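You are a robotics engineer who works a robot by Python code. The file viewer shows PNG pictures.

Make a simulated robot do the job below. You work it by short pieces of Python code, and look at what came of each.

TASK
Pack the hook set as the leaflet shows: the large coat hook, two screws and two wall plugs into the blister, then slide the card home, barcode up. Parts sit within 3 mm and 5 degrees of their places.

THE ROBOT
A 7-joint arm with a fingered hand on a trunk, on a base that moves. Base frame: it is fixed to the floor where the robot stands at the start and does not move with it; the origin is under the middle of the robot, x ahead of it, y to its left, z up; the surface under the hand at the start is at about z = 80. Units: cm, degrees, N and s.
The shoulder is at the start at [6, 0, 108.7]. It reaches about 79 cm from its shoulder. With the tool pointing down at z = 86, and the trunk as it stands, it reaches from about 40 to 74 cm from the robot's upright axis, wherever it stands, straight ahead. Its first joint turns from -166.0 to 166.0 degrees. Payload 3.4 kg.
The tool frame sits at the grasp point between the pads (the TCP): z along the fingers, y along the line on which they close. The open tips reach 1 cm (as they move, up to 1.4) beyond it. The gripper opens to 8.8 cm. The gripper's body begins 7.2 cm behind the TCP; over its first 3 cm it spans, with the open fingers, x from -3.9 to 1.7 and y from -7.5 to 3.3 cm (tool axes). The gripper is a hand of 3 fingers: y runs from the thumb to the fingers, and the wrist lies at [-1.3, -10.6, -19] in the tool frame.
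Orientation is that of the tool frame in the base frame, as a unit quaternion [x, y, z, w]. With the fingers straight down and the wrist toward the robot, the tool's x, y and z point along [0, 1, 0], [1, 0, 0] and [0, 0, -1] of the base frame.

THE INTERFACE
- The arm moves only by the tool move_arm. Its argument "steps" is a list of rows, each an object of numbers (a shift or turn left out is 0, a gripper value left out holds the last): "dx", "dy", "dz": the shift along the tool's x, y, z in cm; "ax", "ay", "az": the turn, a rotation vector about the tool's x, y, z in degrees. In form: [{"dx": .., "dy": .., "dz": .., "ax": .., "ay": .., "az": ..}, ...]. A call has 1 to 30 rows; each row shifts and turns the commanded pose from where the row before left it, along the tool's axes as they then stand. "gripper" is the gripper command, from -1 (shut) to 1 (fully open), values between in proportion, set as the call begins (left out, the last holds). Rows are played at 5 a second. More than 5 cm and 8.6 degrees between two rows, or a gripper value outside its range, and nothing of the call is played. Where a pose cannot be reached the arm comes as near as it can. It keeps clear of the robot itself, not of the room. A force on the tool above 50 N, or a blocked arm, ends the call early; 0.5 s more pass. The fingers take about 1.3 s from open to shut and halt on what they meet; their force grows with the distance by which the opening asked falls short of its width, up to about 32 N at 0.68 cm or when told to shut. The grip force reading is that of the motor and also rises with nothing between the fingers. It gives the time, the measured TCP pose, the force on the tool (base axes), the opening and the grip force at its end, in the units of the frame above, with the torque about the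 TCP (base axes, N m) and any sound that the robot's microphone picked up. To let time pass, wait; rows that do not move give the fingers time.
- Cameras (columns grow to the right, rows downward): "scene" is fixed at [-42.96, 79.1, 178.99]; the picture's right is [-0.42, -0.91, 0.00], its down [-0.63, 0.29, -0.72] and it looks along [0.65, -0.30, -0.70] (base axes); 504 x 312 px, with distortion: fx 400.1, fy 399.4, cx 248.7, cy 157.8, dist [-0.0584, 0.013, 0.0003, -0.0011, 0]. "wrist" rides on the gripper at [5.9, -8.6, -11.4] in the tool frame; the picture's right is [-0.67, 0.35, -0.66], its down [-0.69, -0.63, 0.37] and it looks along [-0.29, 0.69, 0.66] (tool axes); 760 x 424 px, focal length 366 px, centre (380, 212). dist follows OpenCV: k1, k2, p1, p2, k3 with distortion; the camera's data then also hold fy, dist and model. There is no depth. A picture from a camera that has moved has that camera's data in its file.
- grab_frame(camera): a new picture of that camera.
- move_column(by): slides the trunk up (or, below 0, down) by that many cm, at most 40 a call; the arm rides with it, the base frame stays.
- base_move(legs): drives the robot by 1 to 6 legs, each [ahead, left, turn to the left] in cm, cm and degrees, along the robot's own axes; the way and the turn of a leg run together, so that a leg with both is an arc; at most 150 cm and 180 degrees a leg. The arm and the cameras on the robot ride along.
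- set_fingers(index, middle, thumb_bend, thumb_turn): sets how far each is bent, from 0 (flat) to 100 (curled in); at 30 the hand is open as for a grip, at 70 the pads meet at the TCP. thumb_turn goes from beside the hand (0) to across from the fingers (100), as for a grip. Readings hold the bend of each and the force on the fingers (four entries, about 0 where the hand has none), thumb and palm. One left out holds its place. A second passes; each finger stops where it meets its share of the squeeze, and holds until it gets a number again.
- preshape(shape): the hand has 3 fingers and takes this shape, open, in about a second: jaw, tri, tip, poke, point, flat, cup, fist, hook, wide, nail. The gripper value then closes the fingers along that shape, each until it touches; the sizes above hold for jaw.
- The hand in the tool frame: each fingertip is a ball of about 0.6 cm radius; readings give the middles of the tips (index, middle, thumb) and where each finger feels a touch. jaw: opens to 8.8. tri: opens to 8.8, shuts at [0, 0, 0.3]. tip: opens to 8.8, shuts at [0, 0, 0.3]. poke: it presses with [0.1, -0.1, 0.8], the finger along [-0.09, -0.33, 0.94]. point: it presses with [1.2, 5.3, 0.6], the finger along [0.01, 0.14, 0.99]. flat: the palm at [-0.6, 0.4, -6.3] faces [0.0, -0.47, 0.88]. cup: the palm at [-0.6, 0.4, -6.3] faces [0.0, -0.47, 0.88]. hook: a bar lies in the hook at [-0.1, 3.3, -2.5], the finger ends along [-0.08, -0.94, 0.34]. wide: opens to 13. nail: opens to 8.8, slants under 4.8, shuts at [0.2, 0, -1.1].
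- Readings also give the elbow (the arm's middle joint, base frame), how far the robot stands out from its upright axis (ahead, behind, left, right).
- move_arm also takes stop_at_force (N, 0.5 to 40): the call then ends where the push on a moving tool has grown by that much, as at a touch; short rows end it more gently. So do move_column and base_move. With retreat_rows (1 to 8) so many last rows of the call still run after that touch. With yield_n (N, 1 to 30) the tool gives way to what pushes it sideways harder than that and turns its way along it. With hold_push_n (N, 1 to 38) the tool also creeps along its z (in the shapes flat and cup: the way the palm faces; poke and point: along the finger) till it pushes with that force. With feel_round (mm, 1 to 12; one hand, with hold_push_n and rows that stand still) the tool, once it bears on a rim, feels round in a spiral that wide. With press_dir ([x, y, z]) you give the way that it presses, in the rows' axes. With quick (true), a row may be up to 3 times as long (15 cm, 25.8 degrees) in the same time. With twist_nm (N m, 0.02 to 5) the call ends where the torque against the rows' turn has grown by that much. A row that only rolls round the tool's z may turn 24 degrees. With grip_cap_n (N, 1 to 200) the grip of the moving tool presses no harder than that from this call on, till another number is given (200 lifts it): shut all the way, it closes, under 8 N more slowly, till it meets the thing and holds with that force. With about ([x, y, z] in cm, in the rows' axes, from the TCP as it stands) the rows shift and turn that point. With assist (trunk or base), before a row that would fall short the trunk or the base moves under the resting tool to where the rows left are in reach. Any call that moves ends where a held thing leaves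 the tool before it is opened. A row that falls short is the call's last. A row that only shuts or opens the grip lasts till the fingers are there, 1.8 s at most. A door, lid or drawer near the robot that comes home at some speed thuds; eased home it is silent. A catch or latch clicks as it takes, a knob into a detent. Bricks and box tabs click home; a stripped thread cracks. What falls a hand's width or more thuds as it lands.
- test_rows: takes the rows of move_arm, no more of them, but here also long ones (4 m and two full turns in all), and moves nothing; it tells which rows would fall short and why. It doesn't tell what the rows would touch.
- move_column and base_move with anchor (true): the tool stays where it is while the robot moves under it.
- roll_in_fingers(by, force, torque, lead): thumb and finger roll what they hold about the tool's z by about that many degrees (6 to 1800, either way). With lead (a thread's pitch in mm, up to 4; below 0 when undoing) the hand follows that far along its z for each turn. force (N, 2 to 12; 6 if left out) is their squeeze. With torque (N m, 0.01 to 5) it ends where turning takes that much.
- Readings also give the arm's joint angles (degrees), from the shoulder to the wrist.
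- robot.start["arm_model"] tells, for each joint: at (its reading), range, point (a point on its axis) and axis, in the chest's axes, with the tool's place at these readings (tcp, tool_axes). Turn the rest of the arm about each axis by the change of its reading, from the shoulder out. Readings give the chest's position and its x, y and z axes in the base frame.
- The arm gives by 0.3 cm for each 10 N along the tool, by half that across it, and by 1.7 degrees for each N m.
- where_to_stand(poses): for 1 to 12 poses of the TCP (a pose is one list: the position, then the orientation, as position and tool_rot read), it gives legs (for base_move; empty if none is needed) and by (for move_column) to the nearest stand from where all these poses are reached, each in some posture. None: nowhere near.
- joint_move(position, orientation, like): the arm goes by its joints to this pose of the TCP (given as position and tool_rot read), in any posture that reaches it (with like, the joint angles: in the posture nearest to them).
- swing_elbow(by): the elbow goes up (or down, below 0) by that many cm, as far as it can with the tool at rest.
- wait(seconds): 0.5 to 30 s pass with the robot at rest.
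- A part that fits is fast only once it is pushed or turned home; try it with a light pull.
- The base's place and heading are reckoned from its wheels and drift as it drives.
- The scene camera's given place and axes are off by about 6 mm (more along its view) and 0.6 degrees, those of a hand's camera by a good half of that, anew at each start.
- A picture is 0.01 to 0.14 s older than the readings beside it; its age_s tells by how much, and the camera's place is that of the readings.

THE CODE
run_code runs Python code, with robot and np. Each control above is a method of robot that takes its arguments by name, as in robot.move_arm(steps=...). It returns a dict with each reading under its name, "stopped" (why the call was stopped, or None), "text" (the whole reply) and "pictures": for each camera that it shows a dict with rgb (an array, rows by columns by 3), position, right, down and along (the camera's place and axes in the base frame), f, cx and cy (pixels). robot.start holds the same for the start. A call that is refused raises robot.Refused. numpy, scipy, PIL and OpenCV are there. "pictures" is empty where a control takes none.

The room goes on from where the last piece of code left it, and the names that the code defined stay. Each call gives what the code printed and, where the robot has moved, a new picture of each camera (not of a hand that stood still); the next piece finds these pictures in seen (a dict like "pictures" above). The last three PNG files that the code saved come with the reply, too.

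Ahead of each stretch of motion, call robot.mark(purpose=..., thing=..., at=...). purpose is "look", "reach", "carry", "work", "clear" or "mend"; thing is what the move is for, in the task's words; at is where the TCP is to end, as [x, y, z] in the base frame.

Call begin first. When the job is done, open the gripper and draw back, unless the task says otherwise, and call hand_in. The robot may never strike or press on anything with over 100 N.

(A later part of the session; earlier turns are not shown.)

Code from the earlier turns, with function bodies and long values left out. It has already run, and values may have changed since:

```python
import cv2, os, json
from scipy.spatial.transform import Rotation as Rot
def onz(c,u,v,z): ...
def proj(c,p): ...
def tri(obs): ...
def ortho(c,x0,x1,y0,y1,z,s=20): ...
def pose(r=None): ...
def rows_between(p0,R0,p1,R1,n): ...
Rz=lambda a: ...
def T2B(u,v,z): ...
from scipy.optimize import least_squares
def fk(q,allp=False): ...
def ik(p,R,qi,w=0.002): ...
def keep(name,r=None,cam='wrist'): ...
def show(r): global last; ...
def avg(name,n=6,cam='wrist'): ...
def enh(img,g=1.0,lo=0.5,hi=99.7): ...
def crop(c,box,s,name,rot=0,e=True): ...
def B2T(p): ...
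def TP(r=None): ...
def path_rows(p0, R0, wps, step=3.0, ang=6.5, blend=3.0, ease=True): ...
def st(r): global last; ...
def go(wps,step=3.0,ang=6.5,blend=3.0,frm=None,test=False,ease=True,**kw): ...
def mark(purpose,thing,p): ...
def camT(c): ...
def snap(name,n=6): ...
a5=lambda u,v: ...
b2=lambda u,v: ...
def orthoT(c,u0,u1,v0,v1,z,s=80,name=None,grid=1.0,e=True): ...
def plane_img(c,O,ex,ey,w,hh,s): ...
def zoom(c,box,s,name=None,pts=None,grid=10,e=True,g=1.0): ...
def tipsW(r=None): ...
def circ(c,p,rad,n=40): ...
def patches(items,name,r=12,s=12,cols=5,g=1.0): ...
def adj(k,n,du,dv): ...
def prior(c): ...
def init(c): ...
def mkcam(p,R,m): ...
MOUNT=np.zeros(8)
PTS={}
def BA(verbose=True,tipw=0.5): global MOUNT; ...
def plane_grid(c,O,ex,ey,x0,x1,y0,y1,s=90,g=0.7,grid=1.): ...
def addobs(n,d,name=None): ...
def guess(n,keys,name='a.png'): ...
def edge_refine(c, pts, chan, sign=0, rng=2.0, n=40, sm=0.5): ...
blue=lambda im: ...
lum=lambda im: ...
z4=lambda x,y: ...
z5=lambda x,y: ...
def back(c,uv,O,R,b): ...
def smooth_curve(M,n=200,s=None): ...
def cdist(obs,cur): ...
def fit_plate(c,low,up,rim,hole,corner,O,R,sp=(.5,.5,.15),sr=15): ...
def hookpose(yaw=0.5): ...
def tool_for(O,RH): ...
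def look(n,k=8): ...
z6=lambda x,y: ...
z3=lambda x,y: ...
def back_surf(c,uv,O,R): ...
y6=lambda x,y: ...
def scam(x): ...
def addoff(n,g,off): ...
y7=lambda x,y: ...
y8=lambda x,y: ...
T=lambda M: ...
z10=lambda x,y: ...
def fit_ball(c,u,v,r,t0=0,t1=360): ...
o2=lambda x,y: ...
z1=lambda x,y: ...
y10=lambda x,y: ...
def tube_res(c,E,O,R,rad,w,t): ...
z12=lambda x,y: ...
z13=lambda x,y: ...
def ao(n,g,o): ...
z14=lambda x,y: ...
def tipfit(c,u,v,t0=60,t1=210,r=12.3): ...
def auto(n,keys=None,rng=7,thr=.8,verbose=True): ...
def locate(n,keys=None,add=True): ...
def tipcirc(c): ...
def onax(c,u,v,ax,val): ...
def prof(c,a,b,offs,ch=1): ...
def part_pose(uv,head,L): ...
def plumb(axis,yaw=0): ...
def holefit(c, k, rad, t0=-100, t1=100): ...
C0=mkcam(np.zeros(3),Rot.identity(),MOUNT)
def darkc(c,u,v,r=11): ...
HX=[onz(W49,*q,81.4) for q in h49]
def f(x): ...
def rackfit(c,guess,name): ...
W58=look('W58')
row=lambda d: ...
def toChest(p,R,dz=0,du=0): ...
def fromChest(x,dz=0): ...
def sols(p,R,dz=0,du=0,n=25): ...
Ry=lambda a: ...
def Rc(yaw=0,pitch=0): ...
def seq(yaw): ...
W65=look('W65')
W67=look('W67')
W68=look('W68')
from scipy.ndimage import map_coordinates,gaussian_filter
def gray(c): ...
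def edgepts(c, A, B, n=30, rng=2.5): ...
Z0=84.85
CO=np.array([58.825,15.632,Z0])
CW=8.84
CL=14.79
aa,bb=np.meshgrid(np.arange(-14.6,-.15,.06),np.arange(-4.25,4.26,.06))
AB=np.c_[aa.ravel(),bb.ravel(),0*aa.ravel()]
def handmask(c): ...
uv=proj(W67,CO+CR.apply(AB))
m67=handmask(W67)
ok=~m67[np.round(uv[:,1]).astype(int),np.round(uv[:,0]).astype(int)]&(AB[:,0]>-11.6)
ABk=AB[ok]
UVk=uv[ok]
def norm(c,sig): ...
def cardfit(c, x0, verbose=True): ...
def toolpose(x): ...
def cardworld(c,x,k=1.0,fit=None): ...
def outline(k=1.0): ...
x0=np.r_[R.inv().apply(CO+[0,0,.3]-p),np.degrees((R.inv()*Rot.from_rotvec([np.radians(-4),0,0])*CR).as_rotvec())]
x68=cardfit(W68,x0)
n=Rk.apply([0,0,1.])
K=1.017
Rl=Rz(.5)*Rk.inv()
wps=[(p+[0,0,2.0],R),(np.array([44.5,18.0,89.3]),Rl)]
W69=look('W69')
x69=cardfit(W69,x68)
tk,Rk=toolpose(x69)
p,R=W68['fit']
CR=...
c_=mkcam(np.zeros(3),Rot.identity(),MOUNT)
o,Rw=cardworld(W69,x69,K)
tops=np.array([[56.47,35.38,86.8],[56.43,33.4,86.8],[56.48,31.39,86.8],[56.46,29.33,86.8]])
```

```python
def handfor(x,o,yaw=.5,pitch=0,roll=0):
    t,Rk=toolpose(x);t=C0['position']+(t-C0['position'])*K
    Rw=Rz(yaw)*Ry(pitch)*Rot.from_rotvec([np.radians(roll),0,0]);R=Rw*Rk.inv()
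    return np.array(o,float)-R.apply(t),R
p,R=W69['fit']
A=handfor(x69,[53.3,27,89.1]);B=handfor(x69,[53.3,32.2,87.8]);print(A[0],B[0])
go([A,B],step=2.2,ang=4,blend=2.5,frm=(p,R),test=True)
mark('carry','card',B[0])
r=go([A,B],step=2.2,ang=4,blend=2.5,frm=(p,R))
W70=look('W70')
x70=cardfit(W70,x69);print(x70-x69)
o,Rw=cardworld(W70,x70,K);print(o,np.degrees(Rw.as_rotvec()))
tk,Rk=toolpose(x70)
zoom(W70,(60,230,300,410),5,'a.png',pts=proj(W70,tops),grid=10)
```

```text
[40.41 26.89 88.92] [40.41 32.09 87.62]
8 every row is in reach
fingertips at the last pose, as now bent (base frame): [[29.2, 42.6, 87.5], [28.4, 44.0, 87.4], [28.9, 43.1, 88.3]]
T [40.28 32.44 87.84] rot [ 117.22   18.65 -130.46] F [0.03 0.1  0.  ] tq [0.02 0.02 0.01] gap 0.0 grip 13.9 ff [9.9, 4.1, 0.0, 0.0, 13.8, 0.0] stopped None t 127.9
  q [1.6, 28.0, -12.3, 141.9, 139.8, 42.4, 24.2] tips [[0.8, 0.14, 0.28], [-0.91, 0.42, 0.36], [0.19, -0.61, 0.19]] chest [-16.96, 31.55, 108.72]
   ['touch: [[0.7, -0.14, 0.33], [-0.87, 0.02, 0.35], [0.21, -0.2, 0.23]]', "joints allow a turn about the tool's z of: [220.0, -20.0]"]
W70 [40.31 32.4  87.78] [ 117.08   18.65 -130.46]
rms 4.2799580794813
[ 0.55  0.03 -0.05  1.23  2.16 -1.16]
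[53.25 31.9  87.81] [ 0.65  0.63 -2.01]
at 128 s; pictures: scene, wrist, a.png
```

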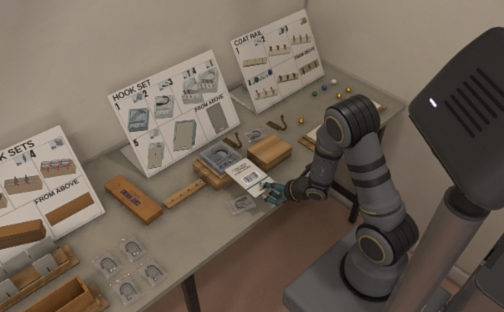

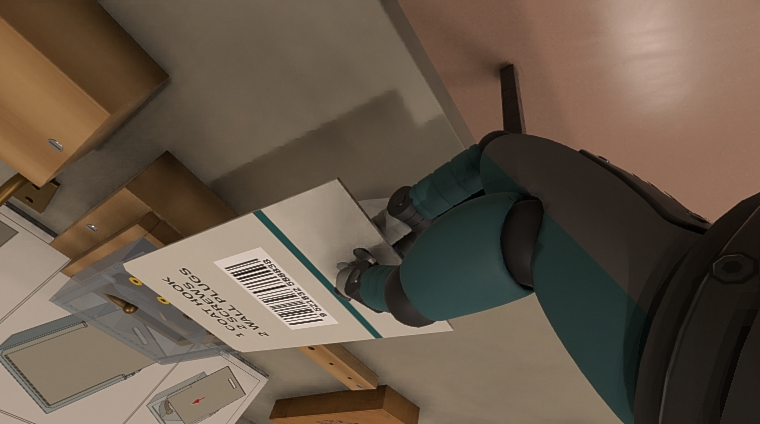

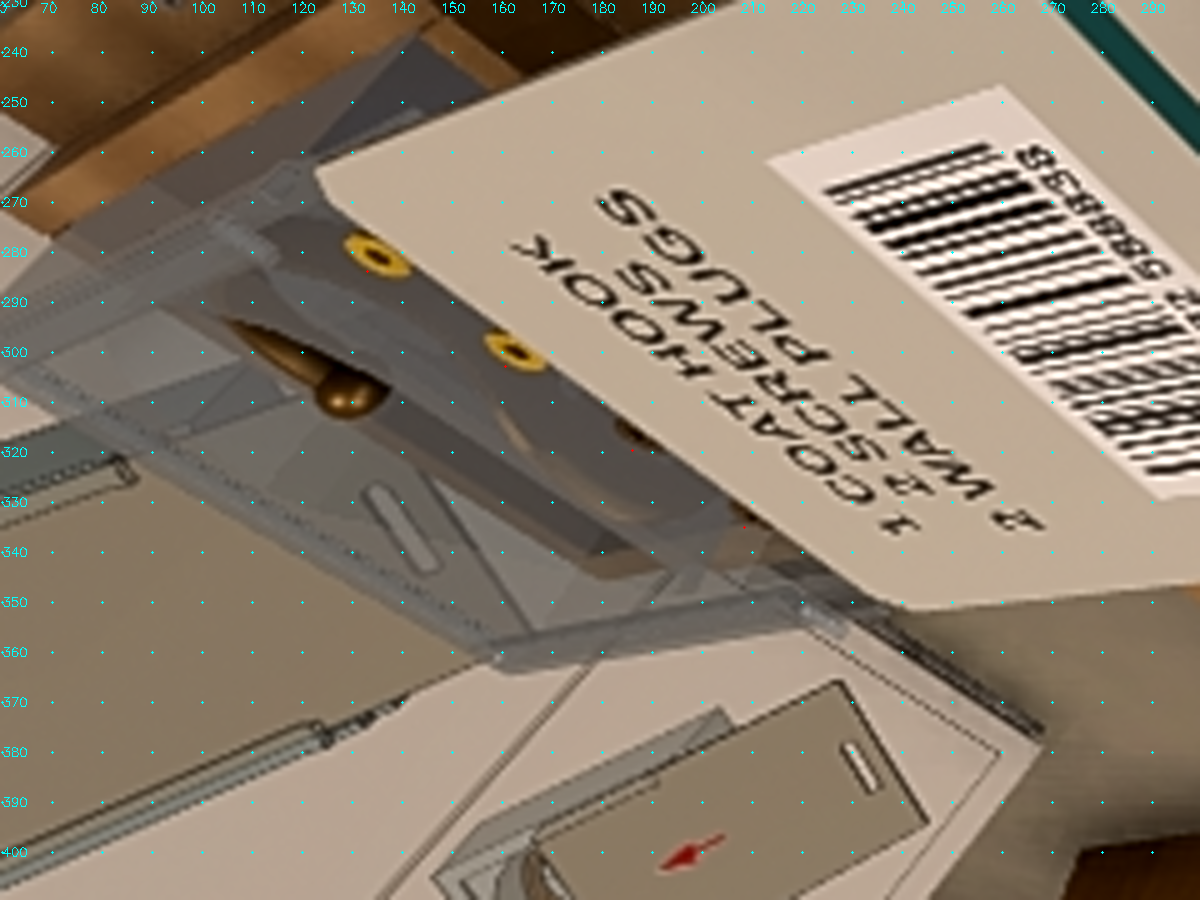

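```python
for k,X in PTS.items(): print(k,X,np.round(proj(W70,X)[0],1))
print(proj(W70,np.array(HX)))
allp=np.array(list(PTS.values())+HX)
zoom(W70,(0,130,260,330),4,'a.png',pts=proj(W70,allp),grid=20,g=.8)
zoom(W70,(200,310,440,424),5,'b.png',pts=proj(W70,allp),grid=10,g=.8)
```

```text
nestscrew [59.92 39.11 84.06] [236.8 333.5]
rackscrewR [59.45 41.7  81.46] [274.2 322.2]
plug2 [59.43 43.6  82.85] [282.1 346.5]
plug1 [59.4  46.8  82.85] [304.8 363.3]
nestFLtop [53.42 39.78 84.03] [295.1 327.4]
nestBLtop [66.43 39.93 84.02] [201.6 345.9]
rackBRtop [61.15 40.93 81.47] [256.4 320.3]
blBL [65.62 37.23 87.33] [159.8 365.2]
h1 [56.5  35.38 85.83] [215.7 322.8]
h2 [56.52 33.4  85.84] [193.6 307.5]
h3 [56.54 31.4  85.83] [169.5 290.6]
h4 [56.58 29.42 85.83] [143.8 272.8]
leafL [74.14 42.63 81.1 ] [196.4 341.2]
hball [48.39 55.84 80.64] [452.5 377.5]
hh1 [43.23 57.66 81.53] [512.7 393.3]
hh2 [43.61 55.92 81.25] [501.2 381.5]
rackscrewL [59.29 55.09 81.46] [358.7 387.7]
boxA [57.05 64.14 80.15] [418.8 409.8]
boxB [57.81 57.82 80.16] [385.5 386.4]
boxC [79.63 60.39 82.68] [266.9 419.5]
leafG [80.71 42.63 92.55] [ 97.  451.7]
leafH [73.61 53.56 80.59] [267.4 380.5]
fwallL [54.8  36.56 87.12] [233.2 345.4]
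lipL [55.75 36.4  87.72] [218.7 353.8]
deckR [58.22 28.34 85.97] [115.9 269.7]
screw2 [59.35 49.98 82.86] [325.5 378.7]
H1 [56.53 35.35 85.82] [215.1 322.5]
H2 [56.56 33.35 85.82] [192.8 307. ]
H3 [56.57 31.36 85.82] [169.  290.3]
H4 [56.58 29.4  85.82] [143.7 272.5]
FwallL [54.83 36.52 87.12] [232.6 345.1]
screw1 [59.33 53.19 82.85] [344.6 392.9]
[[348.51 379.16]
 [329.98 364.75]
 [310.2  349.13]]
at 128 s; pictures: a.png, b.png
```

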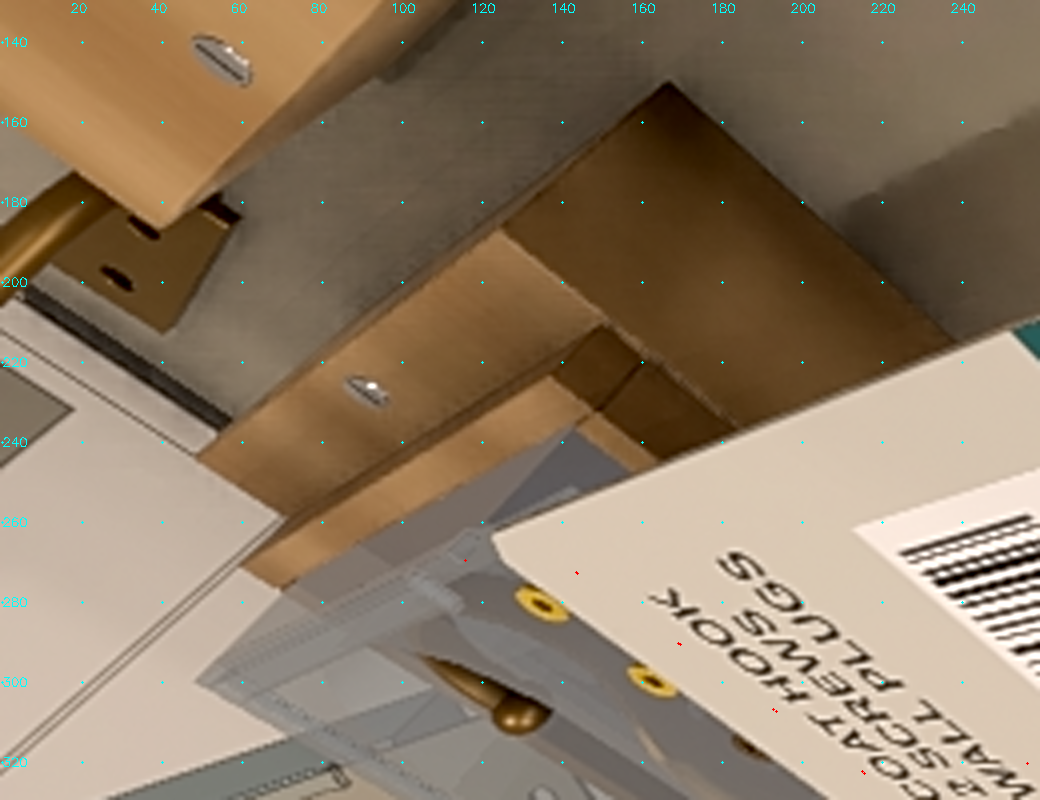

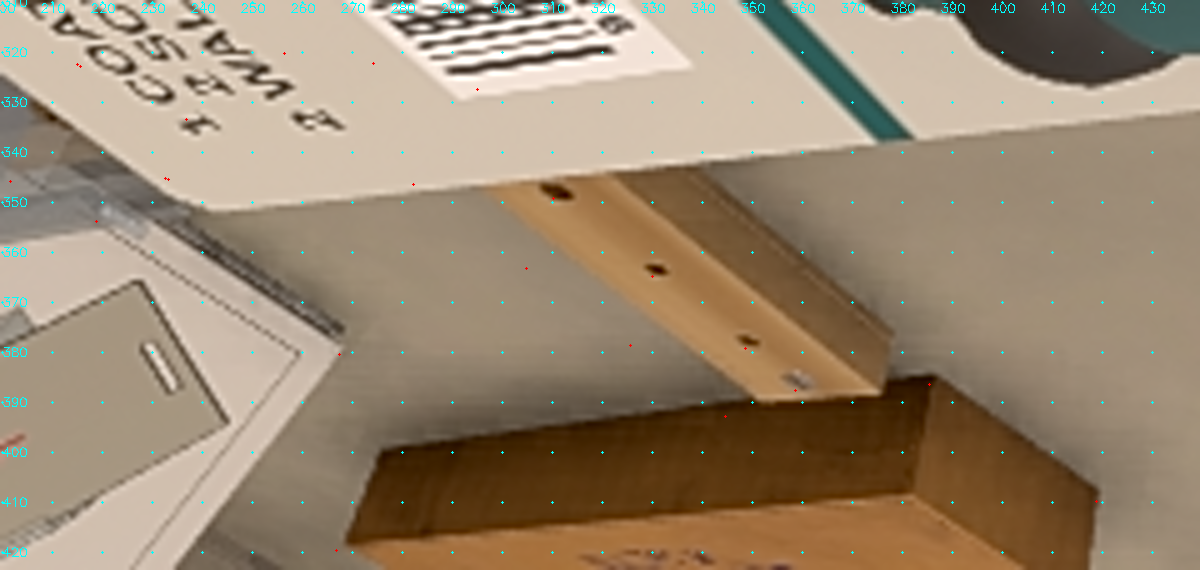

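```python
zoom(W65,(270,330,400,424),8,'a.png',grid=10,g=.8)
zoom(W58,(320,310,450,424),8,'b.png',grid=10,g=.8)
zoom(W70,(80,140,200,300),7,'c.png',grid=10,g=.8)
```

```text
at 128 s; pictures: a.png, b.png, c.png
```

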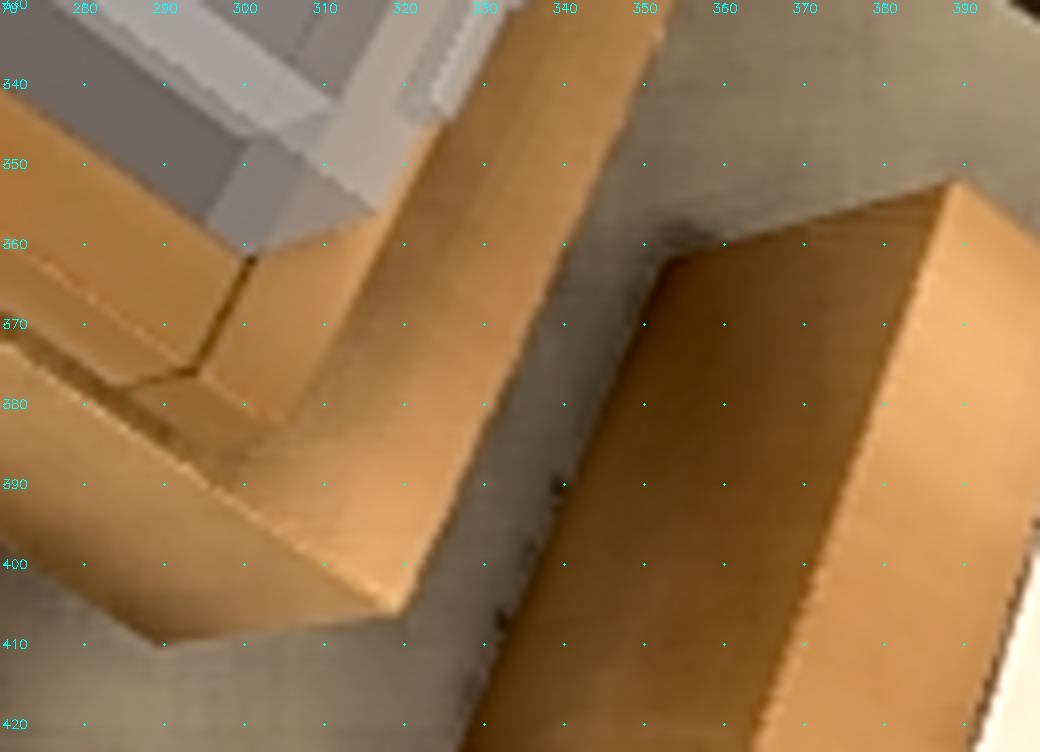

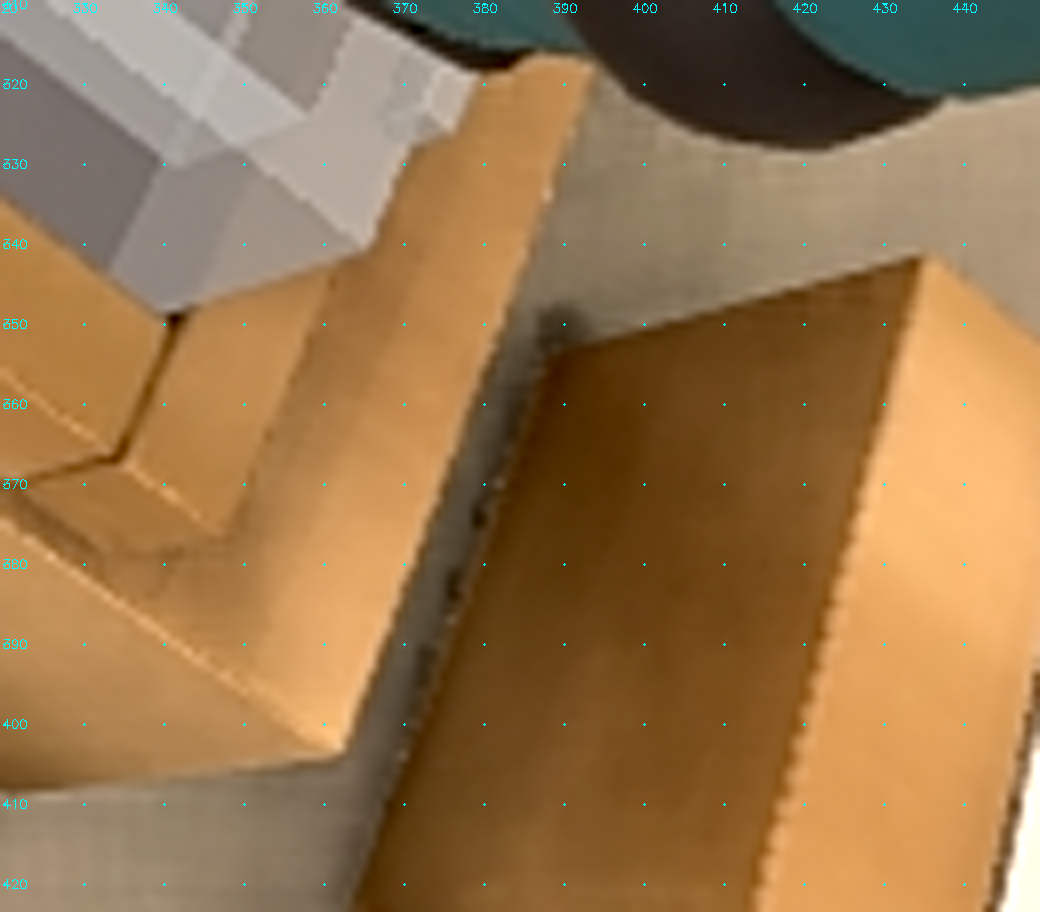

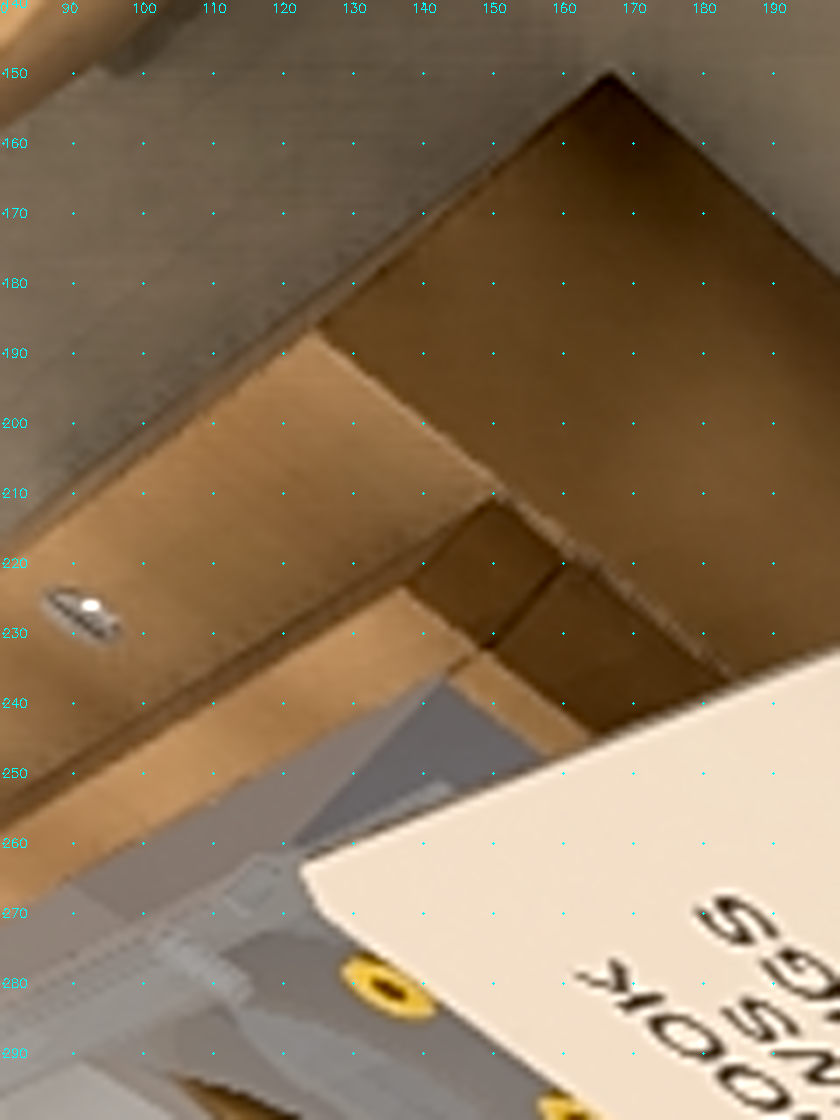

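```python
L2={}
for nm,obs in {'nestFRtop':[(W65,319.7,405.8),(W58,362.3,403.7)],'rimGap':[(W65,293.7,376.0),(W58,334.2,366.7)],'rimFR':[(W65,305,383),(W58,347.5,376.8)],'blkBLtop':[(W65,389.1,351.6),(W58,435.5,341.1)]}.items():
    X,res=tri(obs);L2[nm]=X;print(nm,X,res)
L2['nestFRbot']=onz(W65,289.5,410.3,80.2);print(L2['nestFRbot'])
L2['p2']=tops[3];L2['p1']=tops[2]
for i in range(3): L2['hx%d'%i]=HX[i]
for k in ['leafH','boxB','boxA','blBL']: L2[k]=PTS[k]
O70={'nestFRtop':(124.2,186.7),'nestFRbot':(166.7,149.6),'rimGap':(149.2,232),'rimFR':(136.8,223.3),'blkBLtop':(40,186.8),'p2':(135.2,280.8),'p1':(162.6,300.1),'hx2':(311.0,347.8),'hx1':(330.8,363.4),'hx0':(349.4,377.8),'leafH':(268.8,378.7),'boxB':(386.3,384.5)}
def pnp(c,O,sp=.3,sr=.4):
    X=np.array([L2[k] for k in O]);U=np.array(list(O.values()));p,R=c['prior']
    def f(x):
        cam=mkcam(p+x[:3],Rot.from_rotvec(np.radians(x[3:]))*R,MOUNT)
        return np.r_[((proj(cam,X)-U)/.4).ravel(),x[:3]/sp,x[3:]/sr]
    s=least_squares(f,np.zeros(6),loss='soft_l1');x=s.x;print('corr',x,dict(zip(O,np.round(s.fun[:-6].reshape(-1,2)*.4,1).tolist())))
    c['fit']=(p+x[:3],Rot.from_rotvec(np.radians(x[3:]))*R);c.update(mkcam(*c['fit'],MOUNT));c['corr']=x
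    print('sd',np.sqrt(np.diag(np.linalg.inv(s.jac.T@s.jac))))
pnp(W70,O70)
o,Rw=cardworld(W70,x70,K);print(W70['fit'][0],o,np.degrees(Rw.as_rotvec()))
BL=np.array([[54.45,27.59,87.13],[54.37,37.11,87.13],[55.03,27.81,87.13],[55.07,27.55,87.4],[54.95,36.91,87.13],[55.01,37.13,87.4],[55.8,28.37,87.65],[55.85,27.58,87.65],[55.75,36.36,87.65],[55.81,37.09,87.65],[65.62,37.23,87.33]])
zoom(W70,(90,240,150,300),14,'a.png',pts=proj(W70,BL),grid=10)
zoom(W70,(200,325,260,375),14,'b.png',pts=proj(W70,BL),grid=10)
```

```text
nestFRtop [53.56 24.89 84.07] [array([-0. ,  0.4]), array([ 0. , -0.4])]
rimGap [53.67 27.51 85.22] [array([0. , 0.1]), array([-0. , -0.2])]
rimFR [53.69 26.74 85.21] [array([0. , 0.7]), array([-0.1, -0.9])]
blkBLtop [58.6  22.15 84.54] [array([0.1, 0.4]), array([-0.1, -0.5])]
[53.56 24.9  80.2 ]
corr [ 0.14  0.03  0.1  -0.03 -0.13  0.08] {'nestFRtop': [0.1, 0.4], 'nestFRbot': [-0.1, 0.6], 'rimGap': [-0.5, -0.1], 'rimFR': [0.6, -0.2], 'blkBLtop': [0.0, -0.4], 'p2': [-0.2, 0.3], 'p1': [-0.1, -0.0], 'hx2': [0.3, -0.4], 'hx1': [0.2, -0.3], 'hx0': [0.1, -0.2], 'leafH': [-0.6, 0.2], 'boxB': [0.1, 0.5]}
sd [0.05 0.03 0.06 0.07 0.16 0.1 ]
[40.45 32.43 87.89] [53.4  31.95 87.94] [ 0.63  0.5  -1.94]
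at 128 s; pictures: a.png, b.png
```

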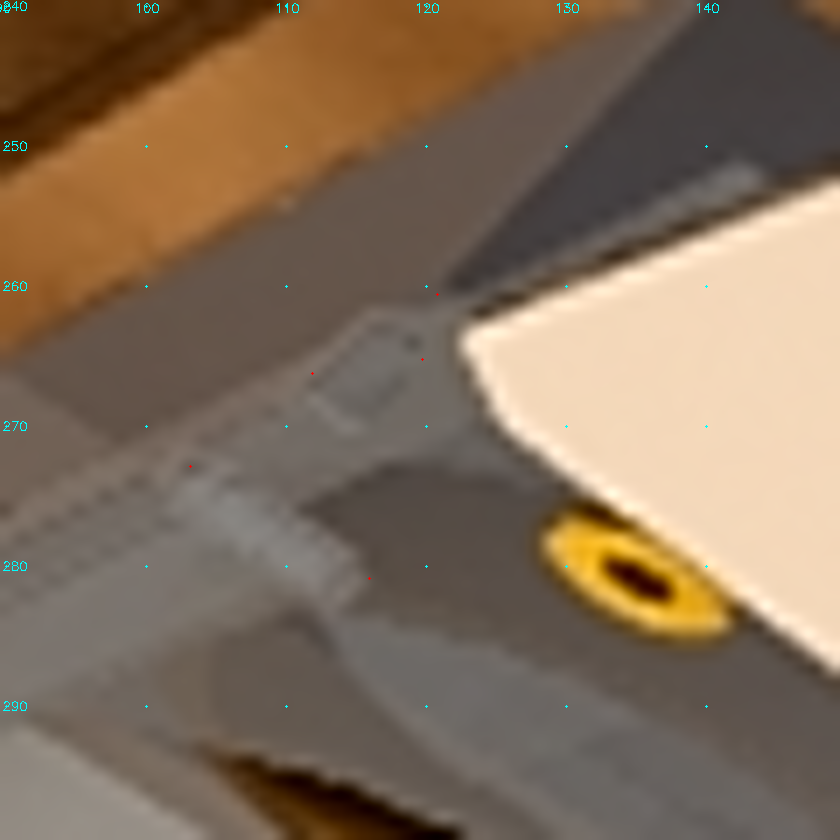

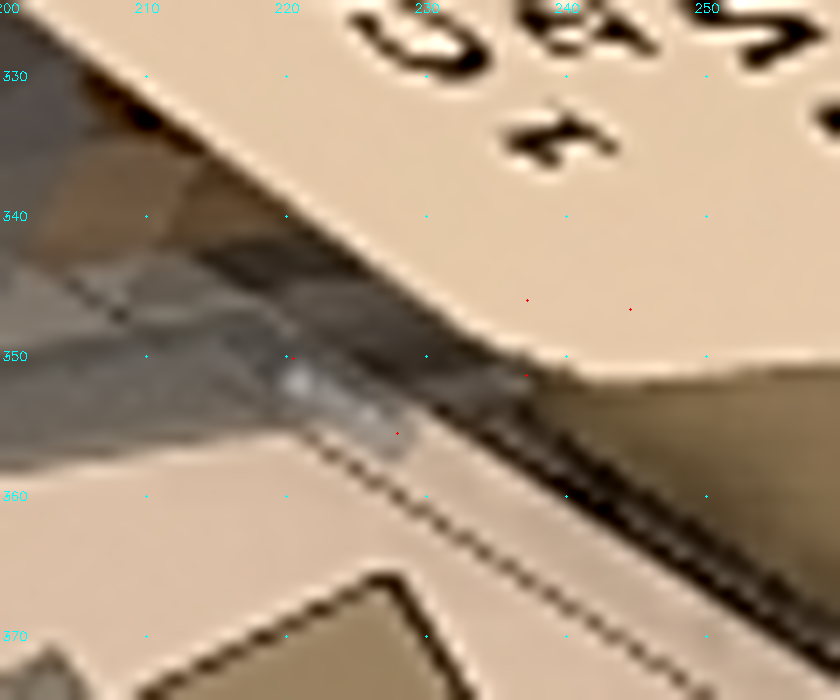

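```python
p,R=W70['fit']
A=handfor(x70,[53.9,32.33,87.7],pitch=.4);B=handfor(x70,[54.7,32.33,87.38],pitch=.6);print(p,A[0],B[0])
mark('carry','card',B[0])
r=go([A,B],step=.5,ang=1.5,blend=.4,frm=(p,R),stop_at_force=3)
W71=look('W71')
x71=cardfit(W71,x70);print(x71-x70)
def track(c,ref,Oref,rng=8,r=9):
    # follow the landmarks from a picture taken close by
    g0,g1=gray(ref),gray(c);out={};p,R=c['prior'];x=ref['corr'];cam=mkcam(p+x[:3],Rot.from_rotvec(np.radians(x[3:]))*R,MOUNT)
    for k,q in Oref.items():
        u=np.array(q)+proj(cam,L2[k])[0]-proj(ref,L2[k])[0]
        if not(r+rng<u[0]<759-r-rng and r+rng<u[1]<423-r-rng): continue
        tp=cv2.getRectSubPix(g0,(2*r+1,2*r+1),tuple(map(float,q)));w=cv2.getRectSubPix(g1,(2*(r+rng)+1,2*(r+rng)+1),tuple(map(float,u)))
        M=cv2.matchTemplate(w,tp,cv2.TM_CCOEFF_NORMED);j,i=np.unravel_index(M.argmax(),M.shape)
        if M.max()<.85 or min(i,j)==0 or max(i,j)==2*rng: continue
        M2=cv2.resize(np.pad(M,2,mode='edge')[j:j+5,i:i+5],None,fx=21,fy=21,interpolation=cv2.INTER_LANCZOS4);jj,ii=np.unravel_index(M2.argmax(),M2.shape)
        out[k]=(u[0]+i-rng+(ii-52)/21,u[1]+j-rng+(jj-52)/21)
    return out
O71=track(W71,W70,O70);pnp(W71,O71)
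o,Rw=cardworld(W71,x71,K);print(W71['fit'][0],o,np.degrees(Rw.as_rotvec()))
zoom(W71,(95,235,165,305),13,'a.png',pts=proj(W71,BL),grid=10)
zoom(W71,(205,320,275,380),13,'b.png',pts=proj(W71,BL),grid=10)
```

```text
[40.45 32.43 87.89] [40.95 32.26 87.62] [41.75 32.26 87.34]
T [41.63 32.25 87.35] rot [ 115.27   20.47 -128.7 ] F [ 0.16 -0.16 -1.6 ] tq [-0.02  0.03 -0.01] gap 0.0 grip 13.5 ff [10.2, 3.5, 0.1, 0.0, 13.7, 0.0] stopped None t 129.3
  q [2.7, 30.7, -12.2, 138.2, 135.8, 42.3, 25.3] tips [[0.61, 0.25, 0.27], [-0.91, 0.42, 0.36], [0.07, -0.64, 0.22]] chest [-16.95, 31.55, 108.72]
   ['touch: [[0.6, -0.08, 0.33], [-0.91, 0.04, 0.3], [0.17, -0.2, 0.3]]', "joints allow a turn about the tool's z of: [220.0, -20.0]"]
W71 [41.63 32.19 87.35] [ 115.31   20.39 -128.75]
rms 4.371059106256584
[-0.14  0.07  0.    0.66  0.34  1.49]
corr [ 0.04  0.04  0.05 -0.13 -0.13 -0.1 ] {'nestFRtop': [0.2, 0.5], 'nestFRbot': [0.2, 0.7], 'rimGap': [-0.2, -0.1], 'rimFR': [1.0, -0.1], 'blkBLtop': [-0.0, -0.4], 'p2': [-0.9, 0.2], 'p1': [-1.4, -0.1], 'hx2': [0.7, -0.2], 'hx1': [-0.0, -0.5], 'hx0': [0.1, -0.5], 'leafH': [-0.5, 0.3], 'boxB': [0.2, 0.2]}
sd [0.05 0.02 0.06 0.07 0.19 0.1 ]
[41.68 32.24 87.41] [54.59 32.43 87.42] [1.34 0.78 0.92]
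at 129 s; pictures: scene, wrist, a.png, b.png
```

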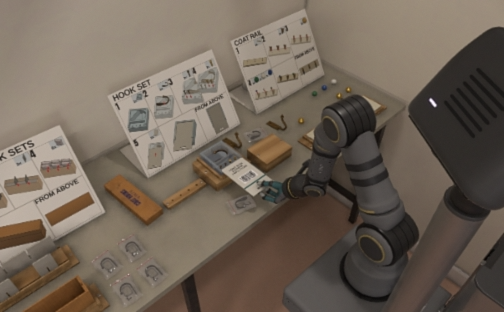

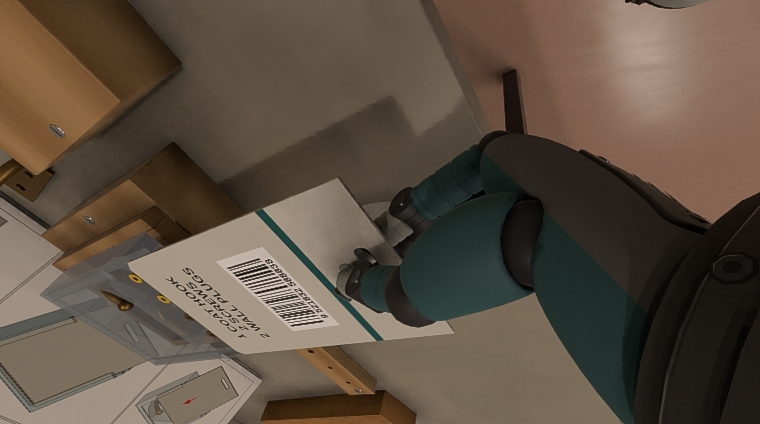

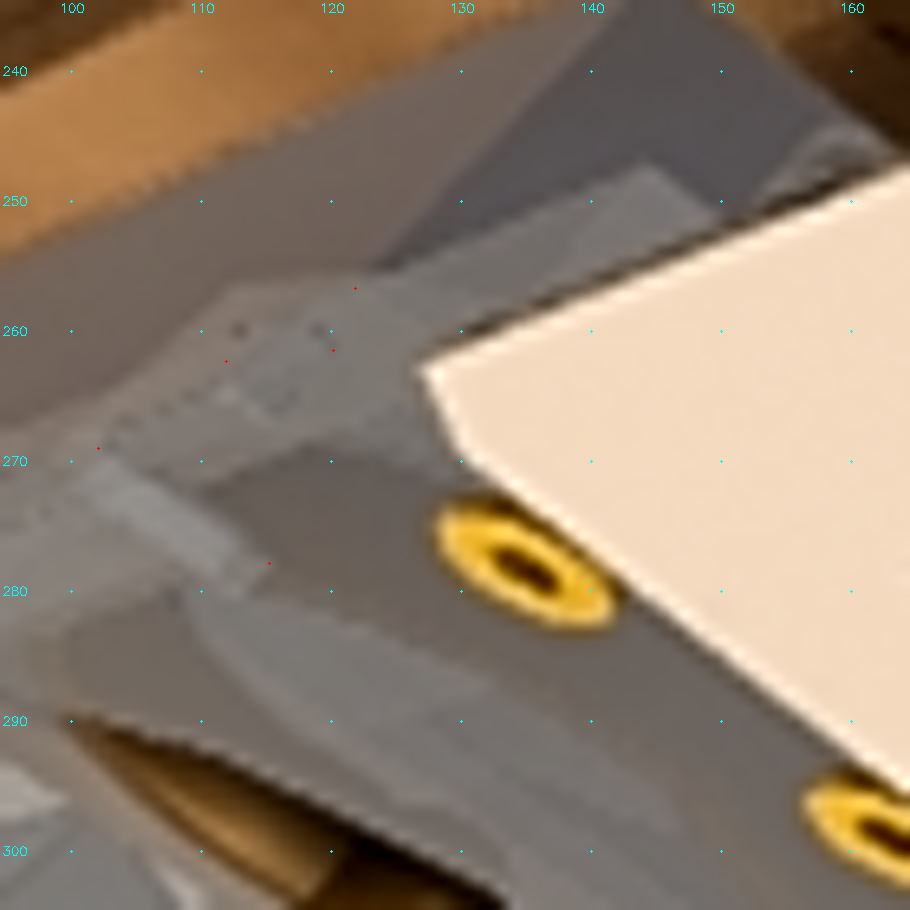

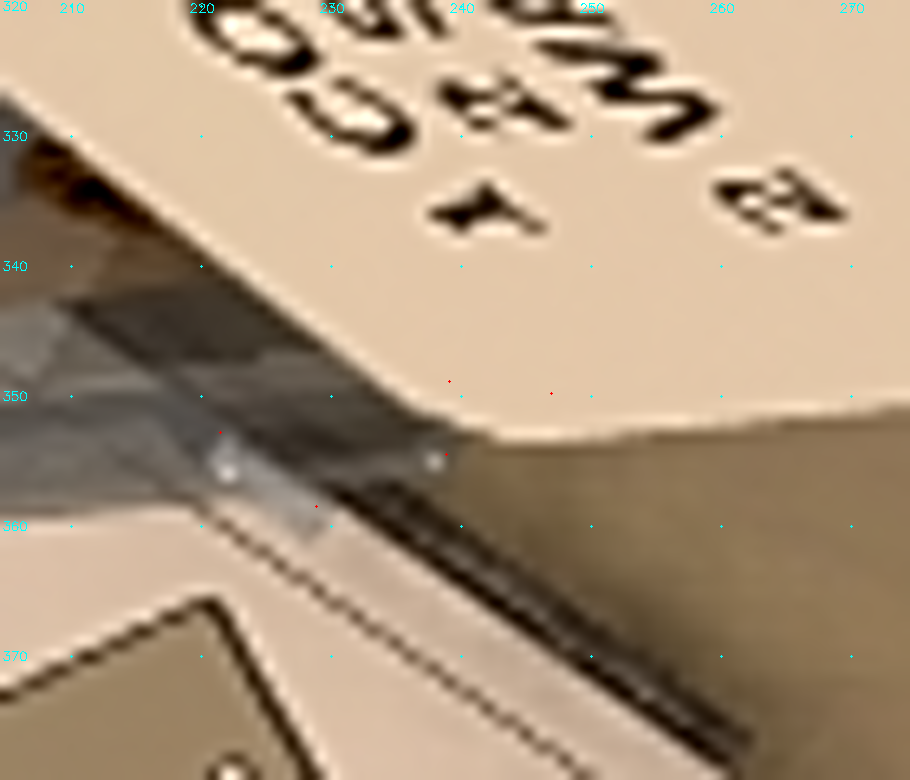

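```python
p,R=W71['fit']
A=handfor(x71,[54.85,32.35,87.22],pitch=.5);B=handfor(x71,[57.4,32.37,87.22],pitch=.4);print(p,A[0],B[0])
mark('work','card',handfor(x71,[65.5,32.45,87.25])[0])
r=go([A,B],step=.35,ang=1.0,blend=.1,frm=(p,R),stop_at_force=3)
W72=look('W72')
x72=cardfit(W72,x71);print(x72-x71)
O71b={k:v for k,v in O71.items() if k not in('p1','p2')}
O72=track(W72,W71,O71b);pnp(W72,O72)
o,Rw=cardworld(W72,x72,K);print(W72['fit'][0],o,np.degrees(Rw.as_rotvec()))
zoom(W72,(105,225,185,295),12,'a.png',pts=proj(W72,BL),grid=10)
zoom(W72,(215,320,295,385),12,'b.png',pts=proj(W72,BL),grid=10)
```

```text
[41.68 32.24 87.41] [41.94 32.25 87.14] [44.49 32.27 87.12]
T [44.58 32.16 86.9 ] rot [ 115.32   18.03 -128.46] F [-0.54  0.59 -0.7 ] tq [-0.01  0.03 -0.01] gap 0.0 grip 13.8 ff [10.1, 3.9, 0.0, 0.0, 13.8, 0.0] stopped None t 131.8
  q [1.6, 34.0, -11.2, 131.8, 137.8, 39.0, 26.0] tips [[0.61, 0.25, 0.27], [-0.91, 0.42, 0.36], [0.07, -0.64, 0.22]] chest [-16.94, 31.55, 108.72]
   ['touch: [[0.65, -0.14, 0.38], [-0.86, -0.05, 0.3], [0.19, -0.25, 0.29]]', "joints allow a turn about the tool's z of: [230.0, -20.0]"]
W72 [44.6  32.13 86.9 ] [ 115.33   18.   -128.43]
rms 5.613164995150312
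[-0.16 -0.19  0.03  0.29 -1.22 -0.11]
corr [-0.02  0.08  0.08 -0.26 -0.38 -0.21] {'nestFRtop': [-0.8, 0.0], 'nestFRbot': [-0.2, 0.6], 'rimGap': [1.5, 2.2], 'rimFR': [0.3, -0.6], 'blkBLtop': [-0.1, -0.6], 'hx1': [-0.4, -0.6], 'leafH': [-0.0, 0.1], 'boxB': [0.4, 0.2]}
sd [0.05 0.03 0.06 0.09 0.17 0.1 ]
[44.59 32.21 86.98] [57.52 32.38 87.31] [-0.25 -0.71  0.74]
at 132 s; pictures: scene, wrist, a.png, b.png
```

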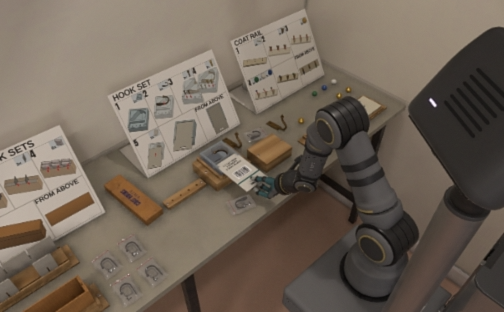

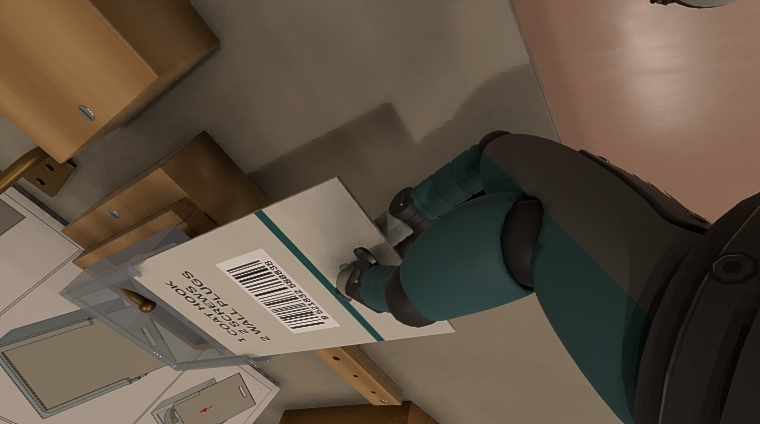

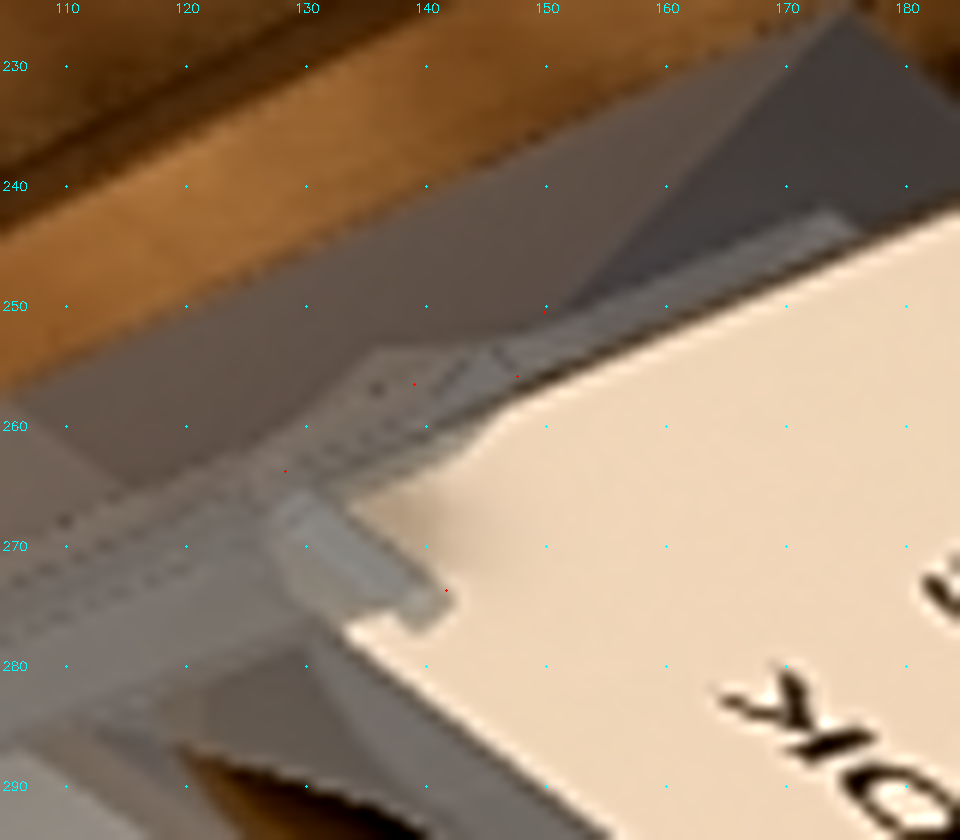

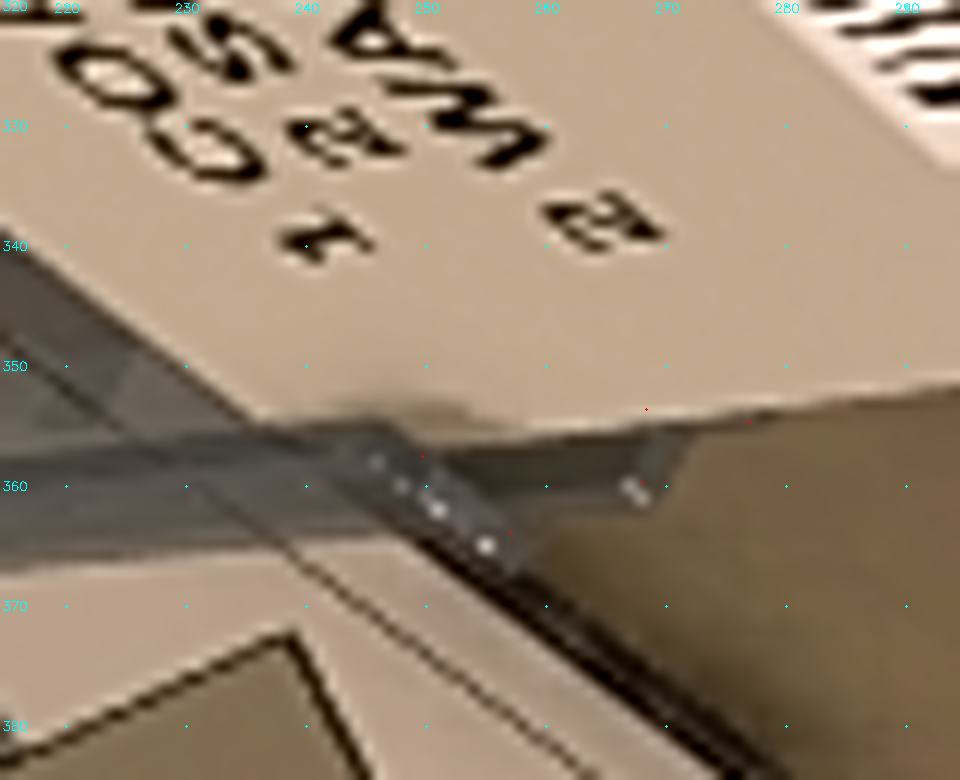

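```python
p,R=W72['fit']
ax=Rz(.5).apply([1,0,0])
A=(p+ax*1.2+[0,.04,.16],R);B=(p+ax*4.8+[0,.04,.16],R)
r=go([A,B],step=.45,blend=.3,frm=(p,R),stop_at_force=4)
W73=look('W73')
x73=cardfit(W73,x72);print(x73-x72)
O72b={k:v for k,v in O72.items() if k not in('rimGap',)}
O73=track(W73,W72,O72b);pnp(W73,O73)
o,Rw=cardworld(W73,x73,K);print(W73['fit'][0],o,np.degrees(Rw.as_rotvec()))
zoom(W73,(70,170,370,400),3,'a.png',pts=proj(W73,BL),grid=20)
```

```text
T [49.39 32.34 87.11] rot [ 115.32   18.03 -128.46] F [ 0.06  0.19 -0.3 ] tq [-0.02  0.02  0.  ] gap 0.0 grip 14.2 ff [10.1, 4.3, 0.0, 0.0, 14.3, 0.1] stopped None t 135.0
  q [2.2, 37.9, -8.9, 121.2, 134.0, 33.3, 32.3] tips [[0.61, 0.25, 0.27], [-0.91, 0.42, 0.36], [0.07, -0.64, 0.22]] chest [-16.93, 31.56, 108.72]
   ['touch: [[0.54, -0.11, 0.28], [-0.9, -0.06, 0.22], [0.19, -0.19, 0.2]]', "joints allow a turn about the tool's z of: [220.0, -20.0]"]
W73 [49.45 32.28 87.09] [ 115.33   17.95 -128.39]
rms 10.190227155059365
[-0.02  0.16  0.04 -0.35  0.51  0.57]
corr [ 0.02  0.05 -0.02 -0.08 -0.41 -0.17] {'nestFRtop': [-0.5, -0.2], 'nestFRbot': [0.1, 0.2], 'rimFR': [0.3, 0.0], 'leafH': [-0.2, 0.0], 'boxB': [0.1, -0.1]}
sd [0.06 0.01 0.06 0.12 0.17 0.1 ]
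[49.47 32.33 87.07] [62.41 32.54 87.25] [ 0.05 -0.07  0.88]
at 135 s; pictures: scene, wrist, a.png
```

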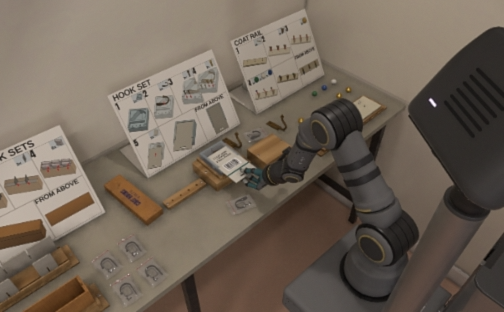

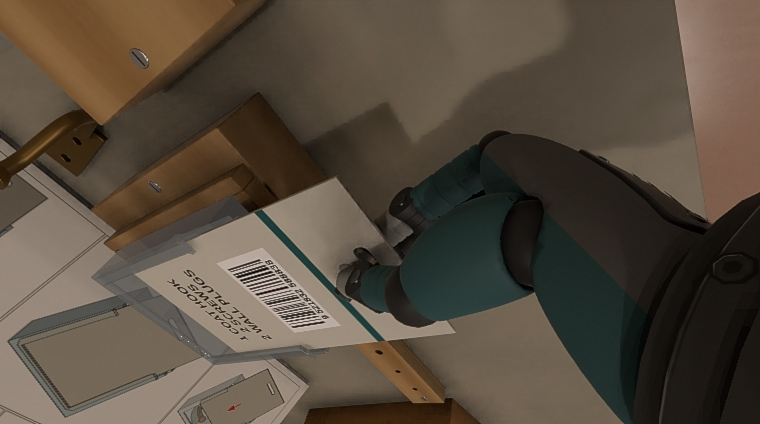

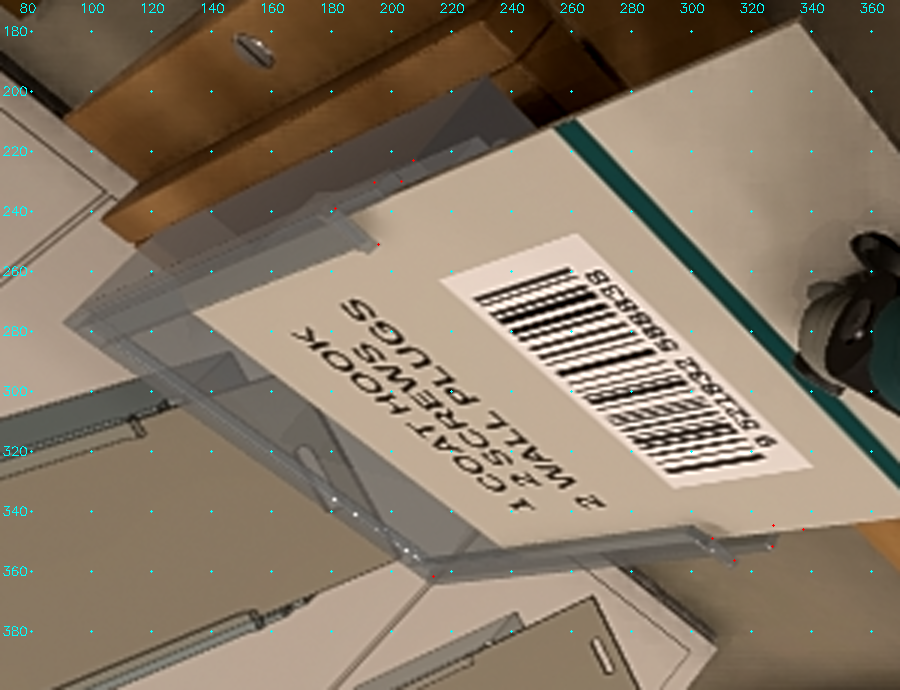

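```python
p,R=W73['fit']
B=(p+ax*3.5+[0,.0,.04],R)
d=R.inv().apply(B[0]-p)/3.5
rows=[row(d*s) for s in [.3,.45,.45,.45,.4,.3,.25,.2,.2,.2,.15,.15]]
r=robot.move_arm(steps=rows,stop_at_force=5);st(r)
W74=look('W74')
x74=cardfit(W74,x73);print(x74-x73)
O74=track(W74,W73,O73);pnp(W74,O74)
o,Rw=cardworld(W74,x74,K);print(W74['fit'][0],o,np.degrees(Rw.as_rotvec()))
zoom(W74,(90,170,390,400),3,'a.png',pts=proj(W74,BL),grid=20)
zoom(W74,(100,240,260,380),7,'b.png',grid=0)
```

```text
T [52.4  32.21 87.08] rot [ 115.38   18.12 -128.27] F [-1.07 -0.71  0.3 ] tq [-0.01  0.03 -0.02] gap 0.0 grip 14.1 ff [10.7, 3.8, 0.1, 0.0, 14.4, 0.1] stopped stopped in row 12: the force on the tool changed by as much as was asked; the commanded pose now lies on the row's line, as far along as the tool got t 138.1
  q [3.1, 41.1, -7.1, 113.8, 130.6, 29.8, 36.9] tips [[0.61, 0.25, 0.27], [-0.91, 0.42, 0.36], [0.07, -0.64, 0.22]] chest [-16.95, 31.55, 108.72]
   ['touch: [[0.63, -0.08, 0.33], [-0.92, 0.04, 0.31], [0.15, -0.15, 0.26]]', "joints allow a turn about the tool's z of: [220.0, -30.0]", "stopped in row 12: the force on the tool changed by as much as was asked; the commanded pose now lies on the row's line, as far along as the tool got"]
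W74 [52.4  32.24 87.07] [ 115.37   17.95 -128.39]
rms 11.984803256594583
[ 0.07  0.    0.   -0.    0.21 -0.63]
corr [ 0.08  0.2  -0.02 -0.07 -0.45 -0.22] {'nestFRtop': [-0.8, -0.1], 'nestFRbot': [0.1, 0.1], 'rimFR': [0.4, 0.0], 'leafH': [-0.0, 0.1], 'boxB': [-0.1, -0.1]}
sd [0.04 0.01 0.05 0.11 0.16 0.08]
[52.48 32.44 87.04] [65.45 32.57 87.23] [-0.28 -0.2   0.31]
at 138 s; pictures: scene, wrist, a.png, b.png
```

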